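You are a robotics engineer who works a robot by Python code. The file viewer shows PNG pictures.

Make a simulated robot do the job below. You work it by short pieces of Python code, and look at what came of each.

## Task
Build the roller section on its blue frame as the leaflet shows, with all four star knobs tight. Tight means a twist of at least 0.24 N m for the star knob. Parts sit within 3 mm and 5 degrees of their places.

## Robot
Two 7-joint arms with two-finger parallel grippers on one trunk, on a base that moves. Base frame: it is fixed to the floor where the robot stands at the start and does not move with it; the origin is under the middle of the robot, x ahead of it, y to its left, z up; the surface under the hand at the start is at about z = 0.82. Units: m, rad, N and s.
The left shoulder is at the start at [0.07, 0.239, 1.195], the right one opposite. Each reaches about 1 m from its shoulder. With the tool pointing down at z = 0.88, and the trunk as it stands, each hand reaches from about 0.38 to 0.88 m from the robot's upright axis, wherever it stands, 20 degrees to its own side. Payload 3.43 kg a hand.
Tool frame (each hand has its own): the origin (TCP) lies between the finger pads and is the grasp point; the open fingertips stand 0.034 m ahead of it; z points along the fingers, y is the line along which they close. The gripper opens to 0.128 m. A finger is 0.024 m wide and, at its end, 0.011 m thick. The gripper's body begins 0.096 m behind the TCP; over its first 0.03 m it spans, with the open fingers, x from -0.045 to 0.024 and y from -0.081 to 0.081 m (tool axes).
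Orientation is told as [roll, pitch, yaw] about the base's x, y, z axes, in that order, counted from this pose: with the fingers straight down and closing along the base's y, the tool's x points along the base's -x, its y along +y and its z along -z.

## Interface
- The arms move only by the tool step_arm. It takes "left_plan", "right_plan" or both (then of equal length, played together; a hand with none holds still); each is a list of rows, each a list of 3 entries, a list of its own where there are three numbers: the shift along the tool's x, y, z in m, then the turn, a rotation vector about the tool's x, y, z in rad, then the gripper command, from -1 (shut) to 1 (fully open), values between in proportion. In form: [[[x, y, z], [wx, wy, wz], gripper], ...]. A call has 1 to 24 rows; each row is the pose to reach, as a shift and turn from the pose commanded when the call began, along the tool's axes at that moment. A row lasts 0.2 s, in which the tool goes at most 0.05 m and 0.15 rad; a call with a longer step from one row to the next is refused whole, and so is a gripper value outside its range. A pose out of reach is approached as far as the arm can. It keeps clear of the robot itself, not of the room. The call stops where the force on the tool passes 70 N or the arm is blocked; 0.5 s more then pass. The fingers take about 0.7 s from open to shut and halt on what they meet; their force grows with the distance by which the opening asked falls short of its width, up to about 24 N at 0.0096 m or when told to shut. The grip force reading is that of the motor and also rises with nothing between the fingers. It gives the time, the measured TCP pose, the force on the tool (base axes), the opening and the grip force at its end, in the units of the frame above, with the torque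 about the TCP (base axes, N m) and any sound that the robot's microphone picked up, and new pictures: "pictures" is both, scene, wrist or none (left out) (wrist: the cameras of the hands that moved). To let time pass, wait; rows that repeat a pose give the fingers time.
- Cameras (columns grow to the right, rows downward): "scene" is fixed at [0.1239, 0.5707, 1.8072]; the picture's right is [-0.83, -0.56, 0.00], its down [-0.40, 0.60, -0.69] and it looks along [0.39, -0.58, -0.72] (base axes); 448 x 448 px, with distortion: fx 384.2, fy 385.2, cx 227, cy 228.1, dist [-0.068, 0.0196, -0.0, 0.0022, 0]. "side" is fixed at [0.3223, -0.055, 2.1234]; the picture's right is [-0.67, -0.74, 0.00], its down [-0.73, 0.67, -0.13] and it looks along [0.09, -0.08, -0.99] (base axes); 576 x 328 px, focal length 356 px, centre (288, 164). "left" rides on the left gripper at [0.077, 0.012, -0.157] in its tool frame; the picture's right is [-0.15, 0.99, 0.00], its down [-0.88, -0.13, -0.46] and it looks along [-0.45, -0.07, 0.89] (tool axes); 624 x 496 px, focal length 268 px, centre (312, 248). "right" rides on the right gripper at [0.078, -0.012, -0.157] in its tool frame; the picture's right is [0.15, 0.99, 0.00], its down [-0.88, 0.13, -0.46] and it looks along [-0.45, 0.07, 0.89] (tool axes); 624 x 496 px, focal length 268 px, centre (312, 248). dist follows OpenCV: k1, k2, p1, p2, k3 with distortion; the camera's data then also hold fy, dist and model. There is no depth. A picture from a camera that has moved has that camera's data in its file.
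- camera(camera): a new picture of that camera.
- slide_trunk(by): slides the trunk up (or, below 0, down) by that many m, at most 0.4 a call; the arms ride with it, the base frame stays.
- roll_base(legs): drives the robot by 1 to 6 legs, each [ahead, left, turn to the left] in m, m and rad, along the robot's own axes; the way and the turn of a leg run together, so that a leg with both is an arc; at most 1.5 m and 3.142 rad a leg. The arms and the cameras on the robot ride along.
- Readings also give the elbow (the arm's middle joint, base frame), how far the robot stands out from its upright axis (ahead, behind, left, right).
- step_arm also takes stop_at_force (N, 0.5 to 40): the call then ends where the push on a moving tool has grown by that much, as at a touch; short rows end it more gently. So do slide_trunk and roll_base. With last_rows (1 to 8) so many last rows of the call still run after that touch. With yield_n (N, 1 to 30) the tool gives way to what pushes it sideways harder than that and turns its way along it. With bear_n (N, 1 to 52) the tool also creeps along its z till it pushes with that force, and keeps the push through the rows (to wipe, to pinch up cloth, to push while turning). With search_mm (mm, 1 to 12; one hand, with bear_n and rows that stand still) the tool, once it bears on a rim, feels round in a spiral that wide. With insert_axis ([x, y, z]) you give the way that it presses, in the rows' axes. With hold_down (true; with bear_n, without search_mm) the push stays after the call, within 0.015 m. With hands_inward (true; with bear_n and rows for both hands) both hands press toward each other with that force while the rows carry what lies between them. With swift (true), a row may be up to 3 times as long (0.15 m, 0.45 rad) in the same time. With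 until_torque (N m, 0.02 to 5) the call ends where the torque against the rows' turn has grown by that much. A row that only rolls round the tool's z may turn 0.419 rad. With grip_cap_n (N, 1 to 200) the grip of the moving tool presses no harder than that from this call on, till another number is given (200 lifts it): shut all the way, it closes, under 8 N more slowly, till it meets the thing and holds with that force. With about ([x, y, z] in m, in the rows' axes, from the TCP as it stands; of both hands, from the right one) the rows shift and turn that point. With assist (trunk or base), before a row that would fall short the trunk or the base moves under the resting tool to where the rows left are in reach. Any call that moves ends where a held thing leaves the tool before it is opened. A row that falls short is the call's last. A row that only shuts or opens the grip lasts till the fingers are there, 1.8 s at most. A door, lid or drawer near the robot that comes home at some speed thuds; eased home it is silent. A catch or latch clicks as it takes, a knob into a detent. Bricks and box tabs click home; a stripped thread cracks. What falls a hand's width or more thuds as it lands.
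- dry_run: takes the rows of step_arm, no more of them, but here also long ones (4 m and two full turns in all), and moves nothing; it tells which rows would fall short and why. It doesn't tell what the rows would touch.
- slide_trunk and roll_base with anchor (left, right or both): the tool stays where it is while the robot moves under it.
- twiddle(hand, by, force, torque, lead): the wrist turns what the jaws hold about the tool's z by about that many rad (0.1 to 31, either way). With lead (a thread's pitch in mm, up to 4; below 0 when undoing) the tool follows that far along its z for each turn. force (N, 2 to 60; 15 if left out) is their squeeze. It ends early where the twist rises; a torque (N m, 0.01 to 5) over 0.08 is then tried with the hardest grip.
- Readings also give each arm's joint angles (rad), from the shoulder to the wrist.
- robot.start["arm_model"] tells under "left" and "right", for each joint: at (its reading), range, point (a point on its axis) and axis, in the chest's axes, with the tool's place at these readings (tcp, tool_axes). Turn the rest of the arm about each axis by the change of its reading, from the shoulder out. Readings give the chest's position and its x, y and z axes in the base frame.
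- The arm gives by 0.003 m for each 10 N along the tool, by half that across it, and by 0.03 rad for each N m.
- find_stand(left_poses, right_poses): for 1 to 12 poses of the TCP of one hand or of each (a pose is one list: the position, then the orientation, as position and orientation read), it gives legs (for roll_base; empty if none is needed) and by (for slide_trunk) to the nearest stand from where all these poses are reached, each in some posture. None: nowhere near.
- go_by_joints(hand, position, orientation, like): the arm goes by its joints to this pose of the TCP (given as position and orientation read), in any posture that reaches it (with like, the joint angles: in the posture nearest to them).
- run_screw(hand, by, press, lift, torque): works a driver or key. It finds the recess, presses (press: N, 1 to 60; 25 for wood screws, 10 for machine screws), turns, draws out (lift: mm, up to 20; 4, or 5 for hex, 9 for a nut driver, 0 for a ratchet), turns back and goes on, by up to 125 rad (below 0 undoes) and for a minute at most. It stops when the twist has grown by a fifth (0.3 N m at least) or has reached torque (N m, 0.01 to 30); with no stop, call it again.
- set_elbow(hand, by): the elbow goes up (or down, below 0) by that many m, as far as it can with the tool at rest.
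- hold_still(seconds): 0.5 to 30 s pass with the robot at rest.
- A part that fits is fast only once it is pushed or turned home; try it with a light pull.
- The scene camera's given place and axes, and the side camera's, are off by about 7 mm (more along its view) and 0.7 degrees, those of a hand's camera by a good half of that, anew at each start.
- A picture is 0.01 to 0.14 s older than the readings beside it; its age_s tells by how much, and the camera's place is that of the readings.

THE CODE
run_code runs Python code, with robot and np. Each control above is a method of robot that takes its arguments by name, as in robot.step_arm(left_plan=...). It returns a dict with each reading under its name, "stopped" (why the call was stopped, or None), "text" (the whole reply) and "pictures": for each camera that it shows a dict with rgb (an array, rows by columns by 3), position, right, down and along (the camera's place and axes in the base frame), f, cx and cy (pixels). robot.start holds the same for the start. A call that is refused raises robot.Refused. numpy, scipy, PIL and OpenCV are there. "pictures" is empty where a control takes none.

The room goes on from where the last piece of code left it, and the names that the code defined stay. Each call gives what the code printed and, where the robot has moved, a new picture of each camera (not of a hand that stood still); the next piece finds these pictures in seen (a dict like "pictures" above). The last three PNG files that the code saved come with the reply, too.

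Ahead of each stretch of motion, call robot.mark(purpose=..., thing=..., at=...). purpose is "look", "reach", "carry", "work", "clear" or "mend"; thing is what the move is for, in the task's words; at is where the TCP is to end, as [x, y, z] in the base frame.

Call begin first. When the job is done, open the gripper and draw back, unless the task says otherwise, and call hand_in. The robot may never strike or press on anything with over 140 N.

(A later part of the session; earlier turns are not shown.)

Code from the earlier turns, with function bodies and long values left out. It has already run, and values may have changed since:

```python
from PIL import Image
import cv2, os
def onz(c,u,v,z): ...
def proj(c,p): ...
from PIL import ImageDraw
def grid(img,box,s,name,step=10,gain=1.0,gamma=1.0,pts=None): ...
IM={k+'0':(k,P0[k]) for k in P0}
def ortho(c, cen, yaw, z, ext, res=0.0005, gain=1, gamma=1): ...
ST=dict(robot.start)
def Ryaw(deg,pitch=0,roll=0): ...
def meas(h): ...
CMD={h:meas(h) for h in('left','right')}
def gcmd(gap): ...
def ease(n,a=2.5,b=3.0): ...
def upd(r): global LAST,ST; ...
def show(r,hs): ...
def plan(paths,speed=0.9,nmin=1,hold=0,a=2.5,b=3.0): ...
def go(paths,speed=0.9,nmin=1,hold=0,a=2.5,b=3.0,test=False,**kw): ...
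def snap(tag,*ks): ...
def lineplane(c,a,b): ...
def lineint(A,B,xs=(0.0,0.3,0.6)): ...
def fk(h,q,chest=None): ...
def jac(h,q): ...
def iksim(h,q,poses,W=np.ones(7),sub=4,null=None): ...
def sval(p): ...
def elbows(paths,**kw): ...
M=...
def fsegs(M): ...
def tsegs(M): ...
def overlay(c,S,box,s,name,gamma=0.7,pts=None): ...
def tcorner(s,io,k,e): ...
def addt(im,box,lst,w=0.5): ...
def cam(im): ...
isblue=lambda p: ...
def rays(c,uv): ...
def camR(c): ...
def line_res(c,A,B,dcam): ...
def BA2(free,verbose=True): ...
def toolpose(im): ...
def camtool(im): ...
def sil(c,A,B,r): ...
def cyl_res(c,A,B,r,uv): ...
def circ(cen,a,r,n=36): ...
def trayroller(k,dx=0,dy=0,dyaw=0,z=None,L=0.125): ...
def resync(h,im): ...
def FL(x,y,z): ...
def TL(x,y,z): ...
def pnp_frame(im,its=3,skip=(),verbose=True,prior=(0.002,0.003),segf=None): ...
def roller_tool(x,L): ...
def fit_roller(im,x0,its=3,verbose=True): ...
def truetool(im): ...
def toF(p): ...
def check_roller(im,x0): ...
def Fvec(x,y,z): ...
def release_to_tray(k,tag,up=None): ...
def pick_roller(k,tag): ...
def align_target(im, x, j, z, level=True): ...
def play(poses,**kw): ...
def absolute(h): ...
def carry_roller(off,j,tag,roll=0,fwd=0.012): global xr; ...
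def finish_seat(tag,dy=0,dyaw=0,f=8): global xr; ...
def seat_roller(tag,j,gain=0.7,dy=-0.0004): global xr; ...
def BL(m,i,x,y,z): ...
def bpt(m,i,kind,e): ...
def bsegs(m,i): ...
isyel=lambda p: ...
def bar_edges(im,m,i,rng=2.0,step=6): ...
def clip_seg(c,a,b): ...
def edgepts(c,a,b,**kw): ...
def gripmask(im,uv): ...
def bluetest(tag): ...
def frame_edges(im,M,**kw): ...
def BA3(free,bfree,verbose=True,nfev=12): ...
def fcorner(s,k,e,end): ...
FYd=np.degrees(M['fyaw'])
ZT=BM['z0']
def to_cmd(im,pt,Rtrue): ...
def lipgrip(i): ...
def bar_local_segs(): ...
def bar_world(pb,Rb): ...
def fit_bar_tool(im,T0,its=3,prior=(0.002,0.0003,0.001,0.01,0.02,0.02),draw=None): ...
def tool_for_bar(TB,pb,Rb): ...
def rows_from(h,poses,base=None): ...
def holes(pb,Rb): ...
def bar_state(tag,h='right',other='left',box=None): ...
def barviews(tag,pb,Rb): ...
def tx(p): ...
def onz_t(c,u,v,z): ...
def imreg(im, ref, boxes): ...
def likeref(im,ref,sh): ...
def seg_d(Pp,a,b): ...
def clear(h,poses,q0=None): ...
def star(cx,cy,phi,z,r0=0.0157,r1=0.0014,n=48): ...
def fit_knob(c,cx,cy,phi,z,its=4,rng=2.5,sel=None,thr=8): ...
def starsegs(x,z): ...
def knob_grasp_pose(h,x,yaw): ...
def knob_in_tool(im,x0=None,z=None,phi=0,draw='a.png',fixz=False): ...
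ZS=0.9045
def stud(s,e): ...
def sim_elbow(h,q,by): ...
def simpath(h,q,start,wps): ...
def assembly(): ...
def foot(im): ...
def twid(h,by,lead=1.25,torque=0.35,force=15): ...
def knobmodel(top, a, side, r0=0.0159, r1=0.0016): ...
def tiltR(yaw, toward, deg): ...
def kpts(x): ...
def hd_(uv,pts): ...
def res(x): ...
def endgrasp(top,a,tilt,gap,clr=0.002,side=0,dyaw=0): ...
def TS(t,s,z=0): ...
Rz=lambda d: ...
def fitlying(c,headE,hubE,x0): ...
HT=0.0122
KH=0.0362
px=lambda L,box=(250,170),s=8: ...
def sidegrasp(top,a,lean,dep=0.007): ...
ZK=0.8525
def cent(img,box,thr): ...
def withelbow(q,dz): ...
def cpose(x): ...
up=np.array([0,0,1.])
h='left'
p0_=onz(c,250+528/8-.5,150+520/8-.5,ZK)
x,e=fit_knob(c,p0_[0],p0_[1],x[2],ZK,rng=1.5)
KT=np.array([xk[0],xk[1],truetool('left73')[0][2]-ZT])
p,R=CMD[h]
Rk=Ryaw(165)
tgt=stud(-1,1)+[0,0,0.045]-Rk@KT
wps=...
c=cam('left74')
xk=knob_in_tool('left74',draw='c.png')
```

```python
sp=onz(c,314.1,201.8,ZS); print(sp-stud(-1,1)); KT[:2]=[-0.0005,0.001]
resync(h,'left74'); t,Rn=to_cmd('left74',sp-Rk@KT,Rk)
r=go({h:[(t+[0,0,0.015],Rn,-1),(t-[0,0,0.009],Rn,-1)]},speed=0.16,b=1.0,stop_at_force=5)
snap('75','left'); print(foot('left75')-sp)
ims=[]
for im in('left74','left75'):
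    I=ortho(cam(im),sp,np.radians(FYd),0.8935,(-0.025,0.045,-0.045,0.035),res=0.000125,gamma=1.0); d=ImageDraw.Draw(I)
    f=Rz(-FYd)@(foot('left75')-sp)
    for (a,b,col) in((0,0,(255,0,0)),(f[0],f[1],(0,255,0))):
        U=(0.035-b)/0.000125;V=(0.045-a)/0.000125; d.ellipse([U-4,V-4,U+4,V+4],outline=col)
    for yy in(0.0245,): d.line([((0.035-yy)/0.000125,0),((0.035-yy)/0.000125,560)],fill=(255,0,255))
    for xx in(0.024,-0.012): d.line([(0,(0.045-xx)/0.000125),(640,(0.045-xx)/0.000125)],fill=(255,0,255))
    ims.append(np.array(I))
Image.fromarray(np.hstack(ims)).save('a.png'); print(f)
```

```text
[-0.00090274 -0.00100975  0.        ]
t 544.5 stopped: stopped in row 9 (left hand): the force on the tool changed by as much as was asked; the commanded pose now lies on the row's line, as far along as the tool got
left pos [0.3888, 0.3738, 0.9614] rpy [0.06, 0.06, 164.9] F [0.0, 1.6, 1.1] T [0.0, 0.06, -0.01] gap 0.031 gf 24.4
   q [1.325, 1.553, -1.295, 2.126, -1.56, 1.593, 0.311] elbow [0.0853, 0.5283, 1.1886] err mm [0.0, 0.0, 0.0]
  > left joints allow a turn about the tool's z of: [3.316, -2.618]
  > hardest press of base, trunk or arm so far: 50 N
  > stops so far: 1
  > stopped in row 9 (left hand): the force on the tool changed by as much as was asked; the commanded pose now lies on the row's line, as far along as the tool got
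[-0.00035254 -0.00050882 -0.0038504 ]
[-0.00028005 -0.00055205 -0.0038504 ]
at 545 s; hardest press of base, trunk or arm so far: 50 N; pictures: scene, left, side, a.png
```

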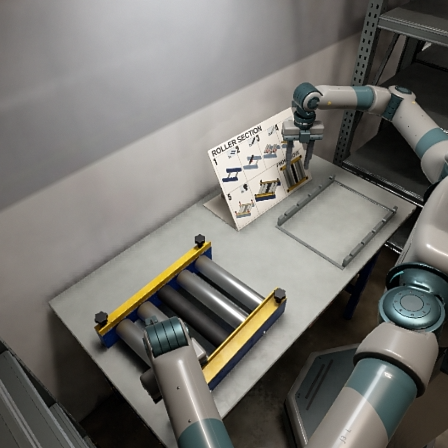

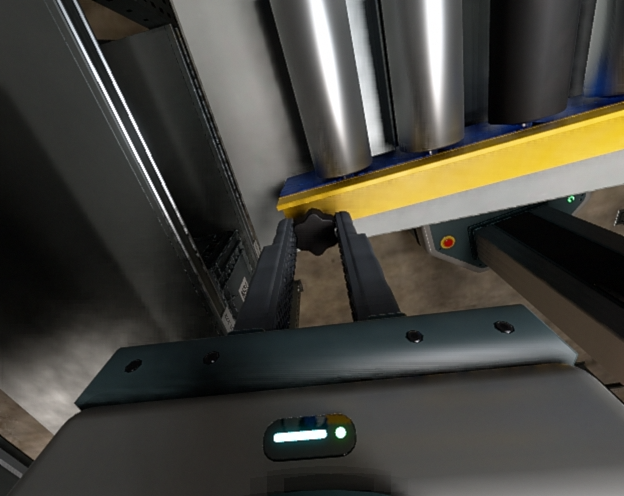

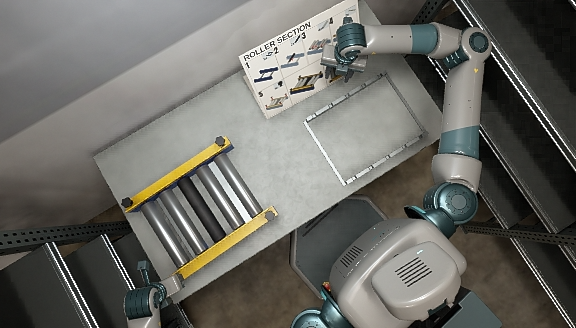

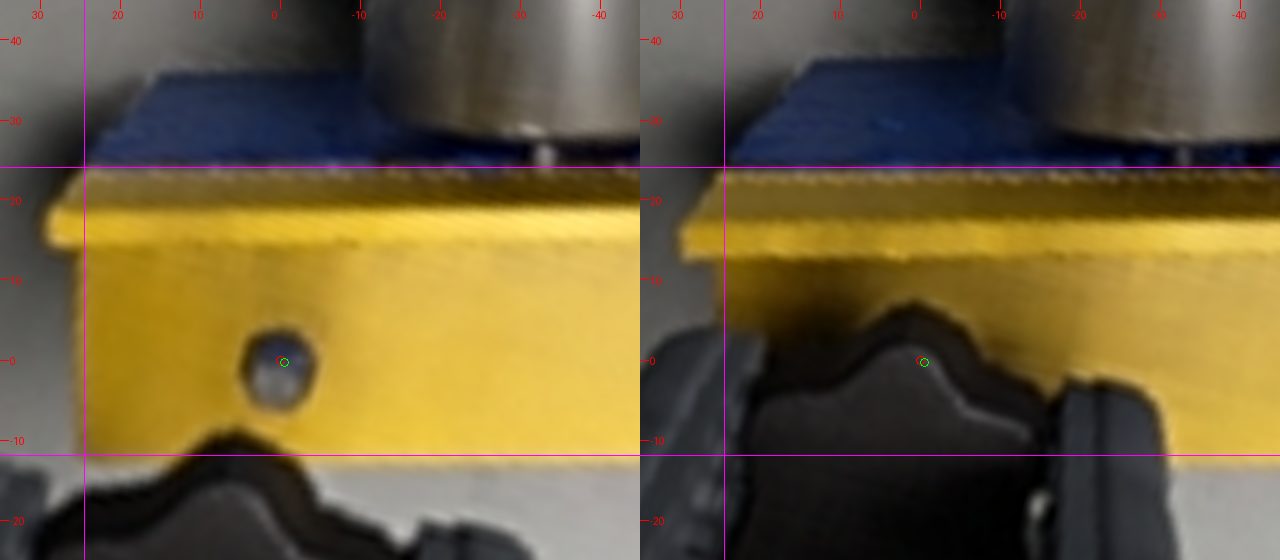

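```python
p,R=CMD[h]; p=p+np.array([0.0003,0.0005,0])
r=play({h:[(p,R,-1)]*4},bear_n=7)
snap('76','left'); print(foot('left76')-sp)
for im in('left73','left74','left75','left76'): print(im,np.round(toolpose(im)[0],4),np.round(truetool(im)[0],4))
for im in sorted(k for k in IM if k.startswith('left3') or k.startswith('left4')): print(im,np.round(truetool(im)[0],4))
```

```text
t 545.5 stopped: None
left pos [0.3888, 0.3738, 0.9614] rpy [0.06, 0.06, 164.9] F [-3.0, 2.9, 6.9] T [-0.01, 0.08, -0.03] gap 0.031 gf 24.0
   q [1.321, 1.552, -1.293, 2.124, -1.56, 1.593, 0.311] elbow [0.0853, 0.5283, 1.1886] err mm [0.0, 0.0, 0.0]
  > left joints allow a turn about the tool's z of: [3.316, -2.618]
  > hardest press of base, trunk or arm so far: 50 N
  > stops so far: 1
[-0.00036194 -0.00046528 -0.00382727]
left73 [ 0.5062 -0.1961  0.8753] [ 0.5062 -0.1961  0.8753]
left74 [0.3891 0.3733 1.0088] [0.3891 0.3733 1.0088]
left75 [0.3892 0.373  0.9593] [0.3892 0.373  0.9593]
left76 [0.3892 0.373  0.9593] [0.3892 0.373  0.9593]
left30 [0.6459 0.1529 0.937 ]
left31 [ 0.3047 -0.2084  0.9322]
left32 [ 0.3053 -0.2088  0.8746]
left33 [ 0.3055 -0.2082  0.8745]
left34 [0.6917 0.3315 1.0082]
left35 [0.6917 0.3323 0.9661]
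left36 [0.6905 0.332  0.9644]
left37 [0.6922 0.3339 0.9592]
left38 [0.6922 0.3322 0.956 ]
left39 [0.6917 0.3325 0.954 ]
left40 [0.6611 0.1986 1.0002]
left42 [0.6611 0.1986 1.0002]
at 546 s; hardest press of base, trunk or arm so far: 50 N; pictures: scene, side
```

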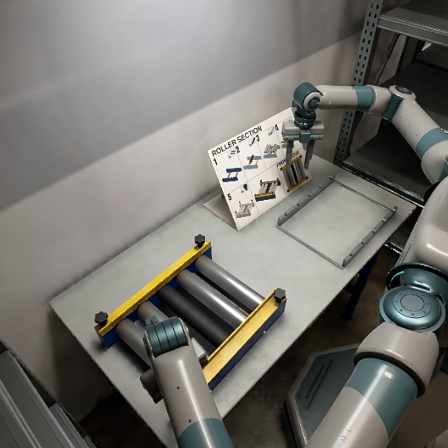

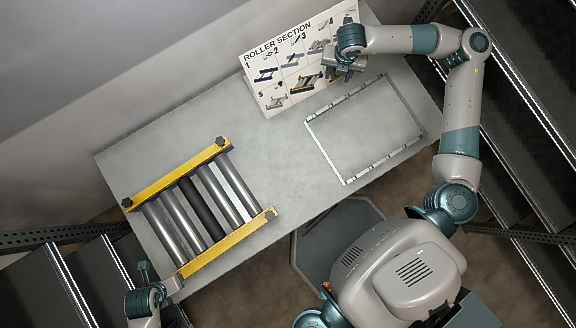

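```python
ims=[np.array(ortho(cam(im),sp,np.radians(FYd),0.884,(0.015,0.05,-0.29,0.035),res=0.00025,gamma=0.7)) for im in('left74','left76')]
Image.fromarray(np.vstack(ims)).save('a.png')
# roller outlines across a line 70 mm inside the near stud
def roller_edges(im):
    c=cam(im); out=[]; o=Rz(-FYd)@(c['position']-sp); zc=0.882-ZS
    ys=np.arange(0.0,-0.31,-0.0002); W=np.array([sp+Rz(FYd)@np.array([0.08,y,zc]) for y in ys]); uv=proj(c,W).astype(np.float32)
    g=cv2.remap(c['rgb'],uv[None,:,0],uv[None,:,1],cv2.INTER_CUBIC)[0].astype(float).mean(1)
    return ys,g,o,zc
for im in('left74','left76'):
    ys,g,o,zc=roller_edges(im); d=np.abs(np.gradient(np.convolve(g,np.ones(5)/5,'same'))); res_=[]
    for k in range(4):
        for sgn in(-1,1):
            cy=-0.035-0.075*k; v=np.array([cy-o[1],zc-o[2]]); D=np.linalg.norm(v); a=np.arctan2(v[0],-v[1])+sgn*np.arcsin(0.025/D); ye=o[1]+np.tan(a)*(o[2]-zc)
            m=np.abs(ys-ye)<0.005
            if m.sum()>20 and d[m].max()>1.2: res_.append((round(ye*1000),round((ys[m][d[m].argmax()]-ye)*1000,1)))
    print(im,res_,'cam height',o[2]-zc)
```

```text
left74 [(-60, np.float64(1.1)), (-10, np.float64(0.2)), (-137, np.float64(2.0)), (-84, np.float64(1.6)), (-215, np.float64(3.9)), (-157, np.float64(2.2)), (-229, np.float64(3.2))] cam height 0.2859372768082683
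left76 [(-60, np.float64(1.4)), (-10, np.float64(0.2)), (-138, np.float64(3.4)), (-84, np.float64(2.3)), (-218, np.float64(-4.6)), (-156, np.float64(3.3)), (-227, np.float64(4.5))] cam height 0.2363331042599851
at 546 s; hardest press of base, trunk or arm so far: 50 N; pictures: a.png
```

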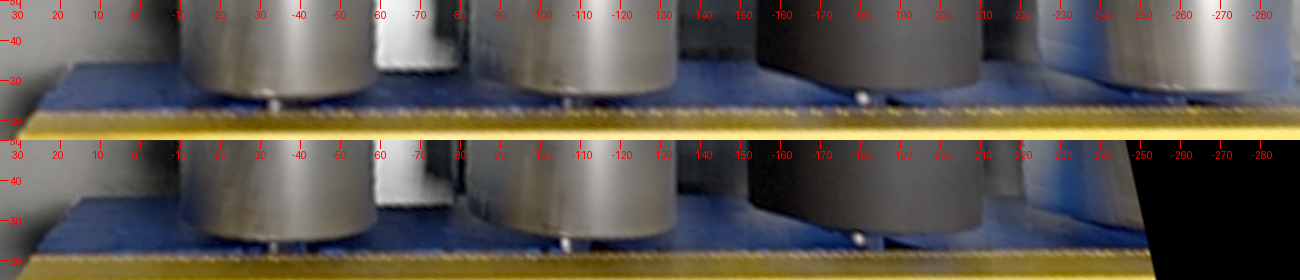

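```python
robot.mark(purpose='work',thing='star knob',at=[float(v) for v in CMD[h][0]-[0,0,0.005]])
r=twid(h,31)
print('elbow s',sval(ST['left_elbow']))
snap('77','left'); c=cam('left77')
x,e=fit_knob(c,sp[0],sp[1],0,M['fz']+0.003+KH)
overlay(c,assembly()+starsegs(x,M['fz']+0.003+KH),(250,150,390,290),8,'a.png',gamma=0.5)
```

```text
t 604.2 stopped: None
left pos [0.3895, 0.3735, 0.9577] rpy [0.0, -0.57, -4.81] F [0.7, -0.1, -0.2] T [0.04, 0.01, 0.03] gap 0.0483 gf 0.1
   q [0.586, 1.545, -0.553, 2.131, -1.578, 1.602, -2.649] elbow [0.0832, 0.5308, 1.1839] err mm [0.0, 0.0, 0.0]
  > hardest press of base, trunk or arm so far: 50 N
  > stops so far: 1
  > fingers rolled: 18.675
  > strokes: 7
elbow s 0.5369188
knob [0.3908 0.3728] phi -4.7 [15.73  1.57] 96
at 604 s; hardest press of base, trunk or arm so far: 50 N; pictures: scene, left, side, a.png
```

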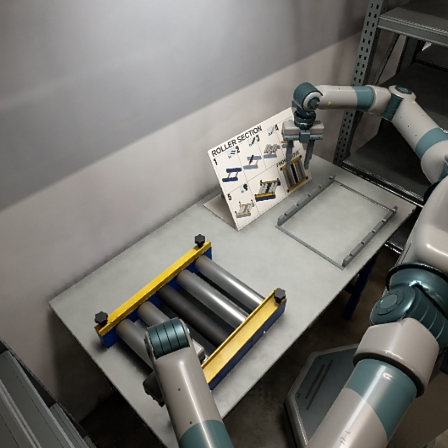

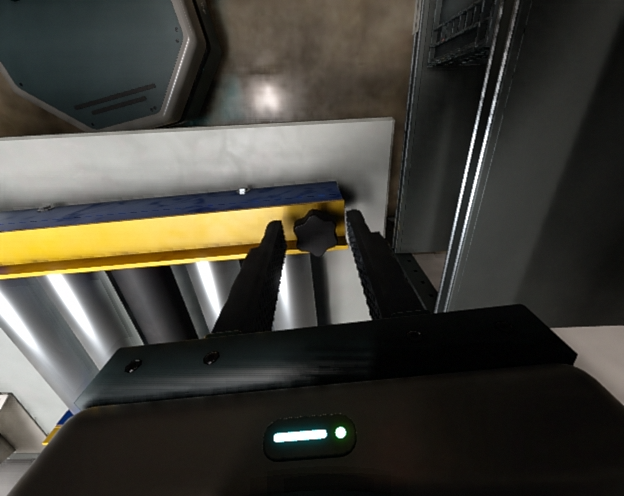

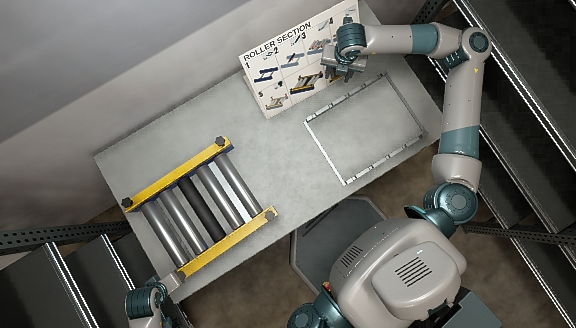

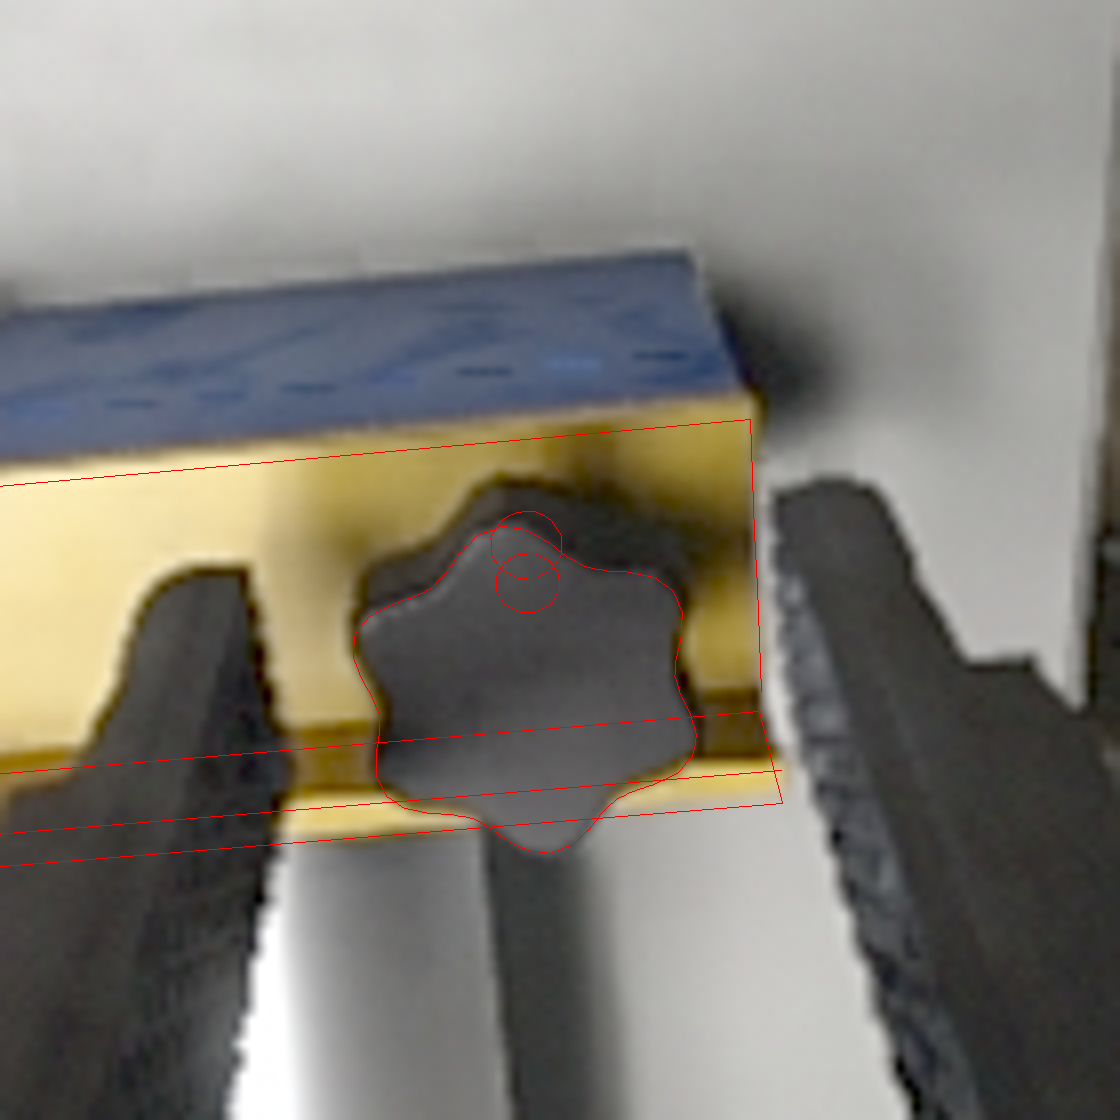

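```python
r=twid(h,15)
print('elbow s',sval(ST['left_elbow']))
snap('78','left'); c=cam('left78')
x,e=fit_knob(c,sp[0],sp[1],0,M['fz']+0.003+KH)
overlay(c,assembly()+starsegs(x,M['fz']+0.003+KH),(250,150,390,290),8,'a.png',gamma=0.5)
```

```text
t 647.2 stopped: the twist at the wrist rose to the torque asked for
left pos [0.3882, 0.3741, 0.9558] rpy [-0.17, 0.0, 158.08] F [-0.1, 1.6, 0.3] T [0.03, 0.04, -0.02] gap 0.0483 gf 0.1
   q [0.475, 1.531, -0.435, 2.129, -1.587, 1.621, 0.195] elbow [0.0872, 0.5289, 1.1738] err mm [0.0, 0.0, 0.0]
  > hardest press of base, trunk or arm so far: 50 N
  > stops so far: 1
  > fingers rolled: 7.54
  > strokes: 5
  > stopped: the twist at the wrist rose to the torque asked for
elbow s 0.5357791
knob [0.3891 0.3728] phi 2.8 [15.78  1.28] 45
at 647 s; hardest press of base, trunk or arm so far: 50 N; pictures: scene, left, side, a.png
```

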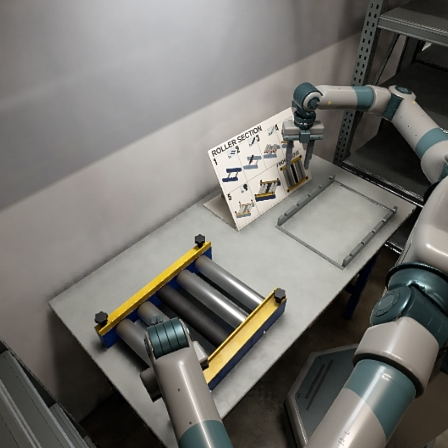

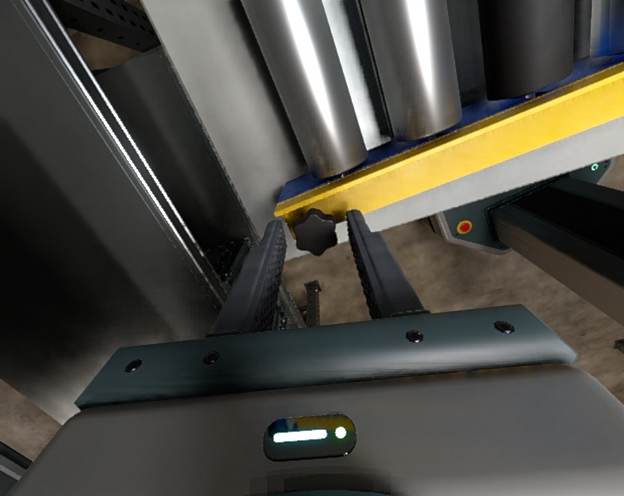

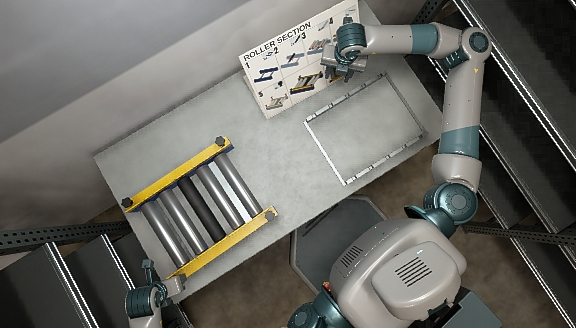

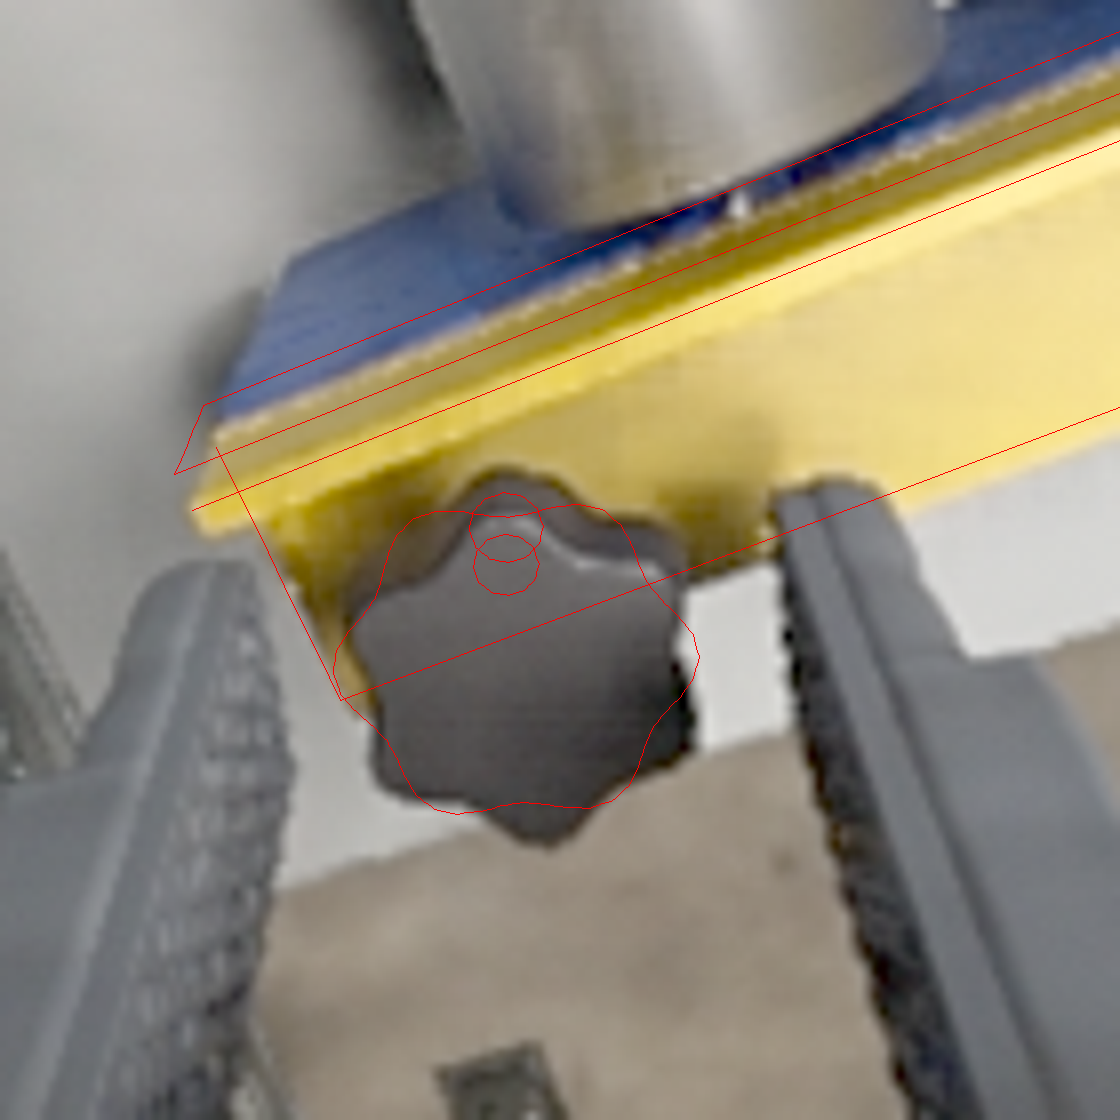

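```python
absolute(h); p,R=CMD[h]
wps=[(p+[0,0,0.045],R,gcmd(0.055)),(p+[-0.005,-0.03,0.13],R,gcmd(0.08))]
q=simpath(h,ST['left_joint angles'],CMD[h],wps)
robot.mark(purpose='clear',thing='star knob',at=[float(v) for v in wps[-1][0]])
r=go({h:wps},speed=0.7,a=3)
print('elbow s',sval(ST['left_elbow']))
snap('79','left','side','scene','right'); c=cam('left79')
S=assembly()
for s_ in(-1,1):
    for e_ in(-1,1): S+=circ(FL(s_*0.152,e_*0.185,M['fz']+0.003+0.0355),up,0.0175,24)+circ(FL(s_*0.152,e_*0.185,M['fz']+0.003),up,0.008,16)
overlay(c,S,(200,0,624,300),3,'a.png',gamma=0.8)
overlay(cam('scene79'),S,(80,220,310,440),5,'b.png',gamma=0.6)
Image.fromarray(((cam('side79')['rgb'][0:310,80:400]/255.)**0.8*255).astype(np.uint8)).resize((1280,1240),Image.BICUBIC).save('c.png')
```

```text
fore,barrel,hand,wall min mm [681. 668. 594. 438.] end [706. 697. 611. 438.] elbow s [0.536 0.545] q [ 0.97  1.36 -0.46  2.12 -1.39  2.01  0.36] elbow [0.135 0.529 1.152]
t 649.3 stopped: None
left pos [0.384, 0.3434, 1.0867] rpy [-0.23, 0.17, 158.19] F [-0.4, -0.5, -0.2] T [0.01, 0.02, 0.0] gap 0.0823 gf 0.0
   q [1.127, 1.417, -0.651, 2.133, -1.368, 2.007, 0.351] elbow [0.1334, 0.5197, 1.1763] err mm [0.8, -0.7, 0.9]
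  > left joints allow a turn about the tool's z of: [3.316, -2.618]
  > hardest press of base, trunk or arm so far: 50 N
  > stops so far: 1
elbow s 0.5351439000000001
at 649 s; hardest press of base, trunk or arm so far: 50 N; pictures: scene, left, side, a.png, b.png, c.png
```

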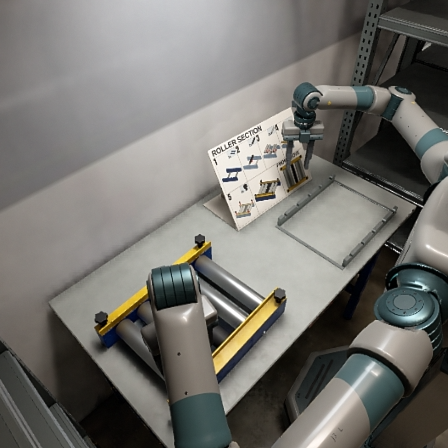

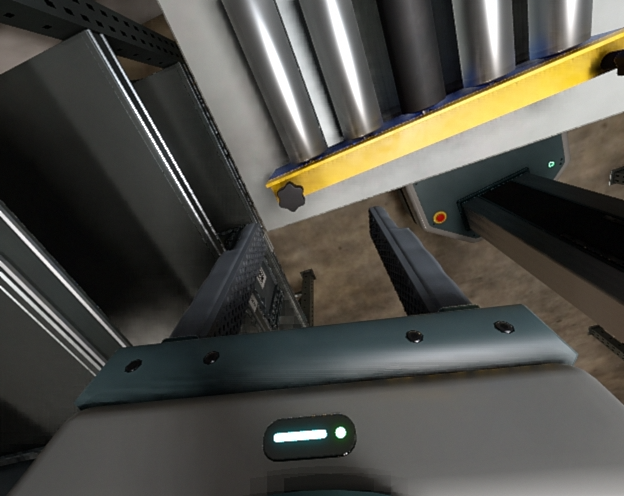

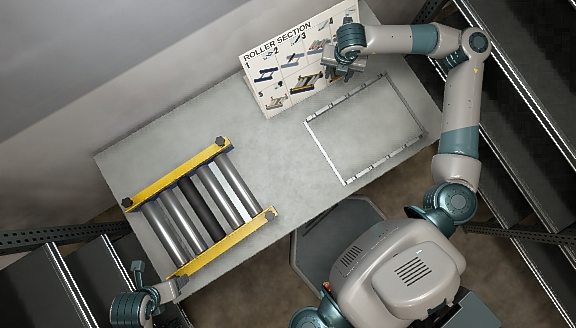

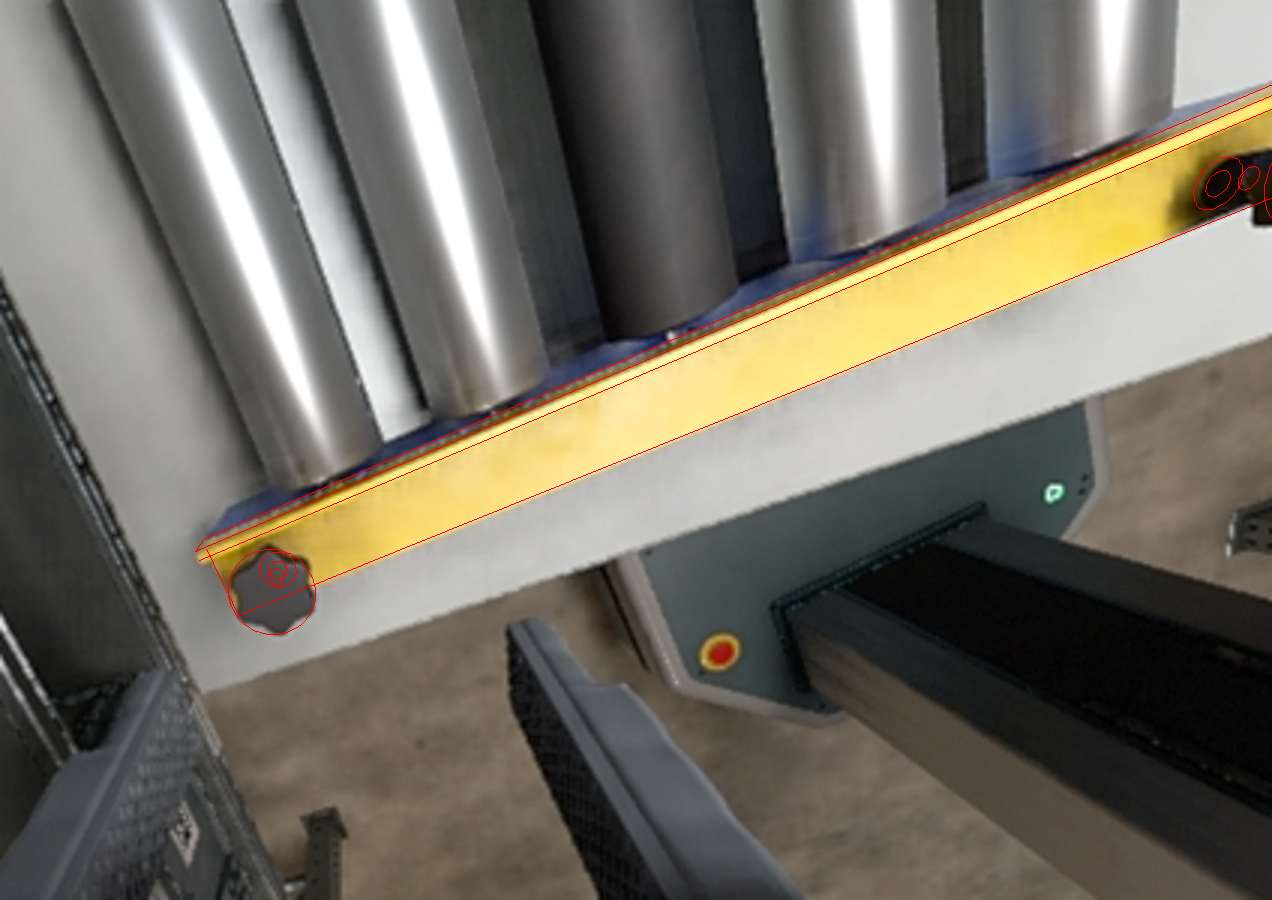

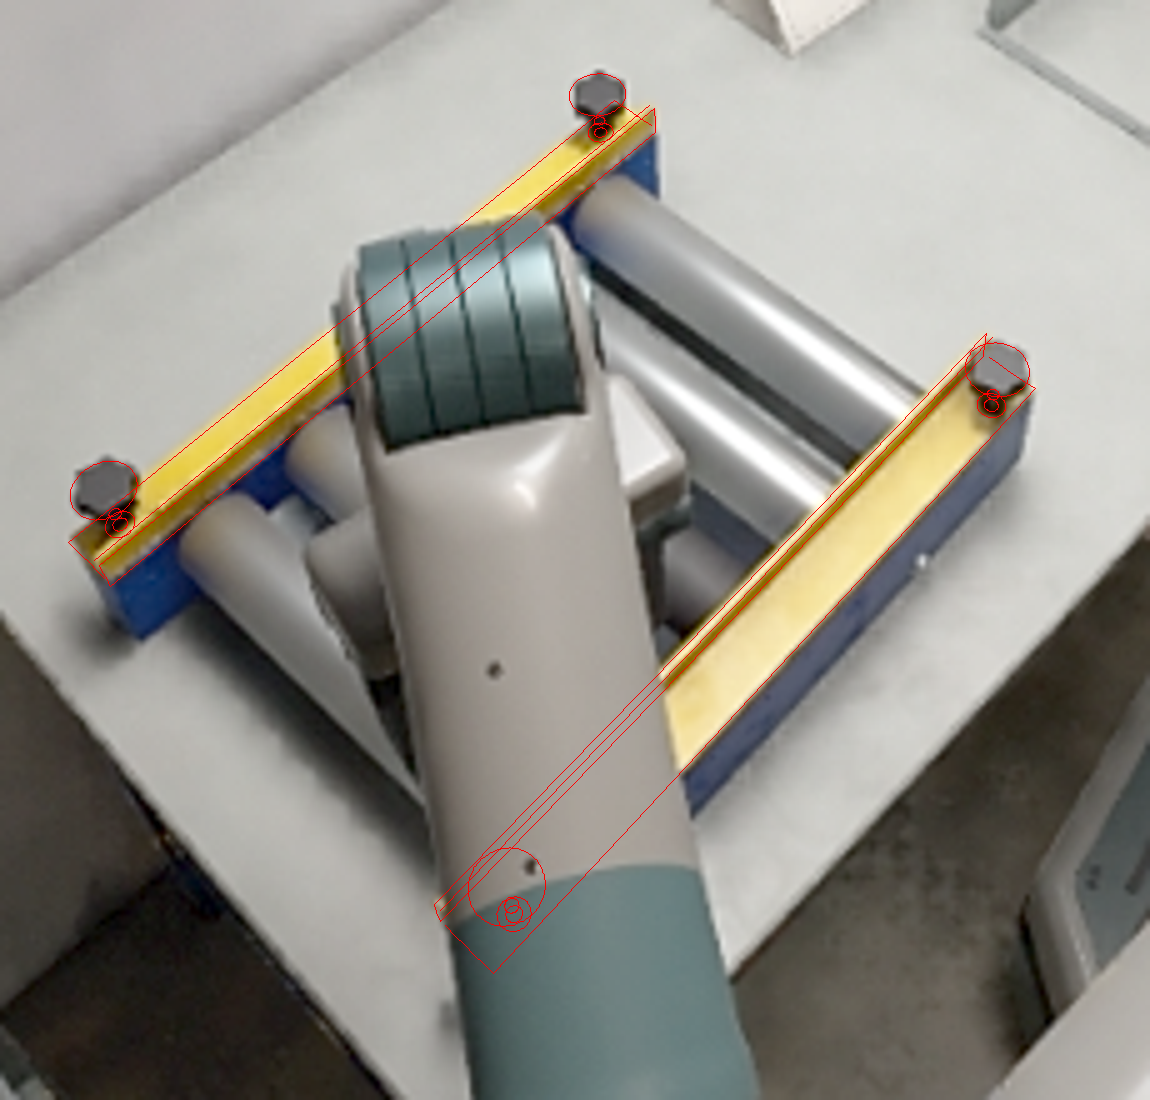

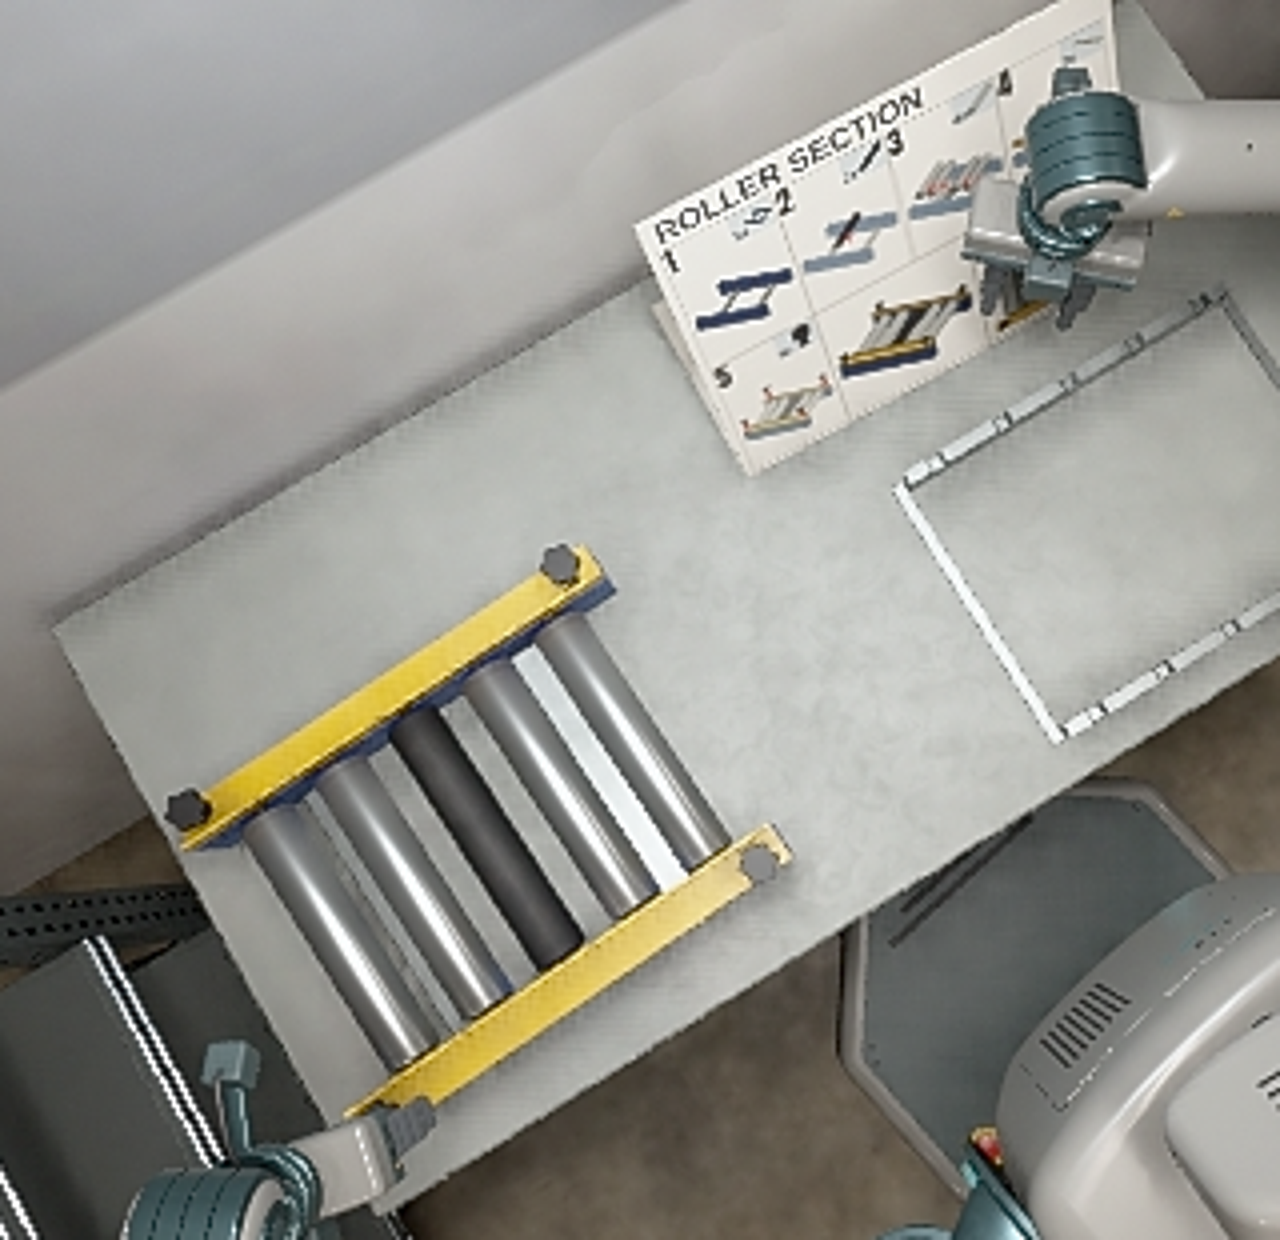

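Request:
hand_in()

```text
Handed in.
```

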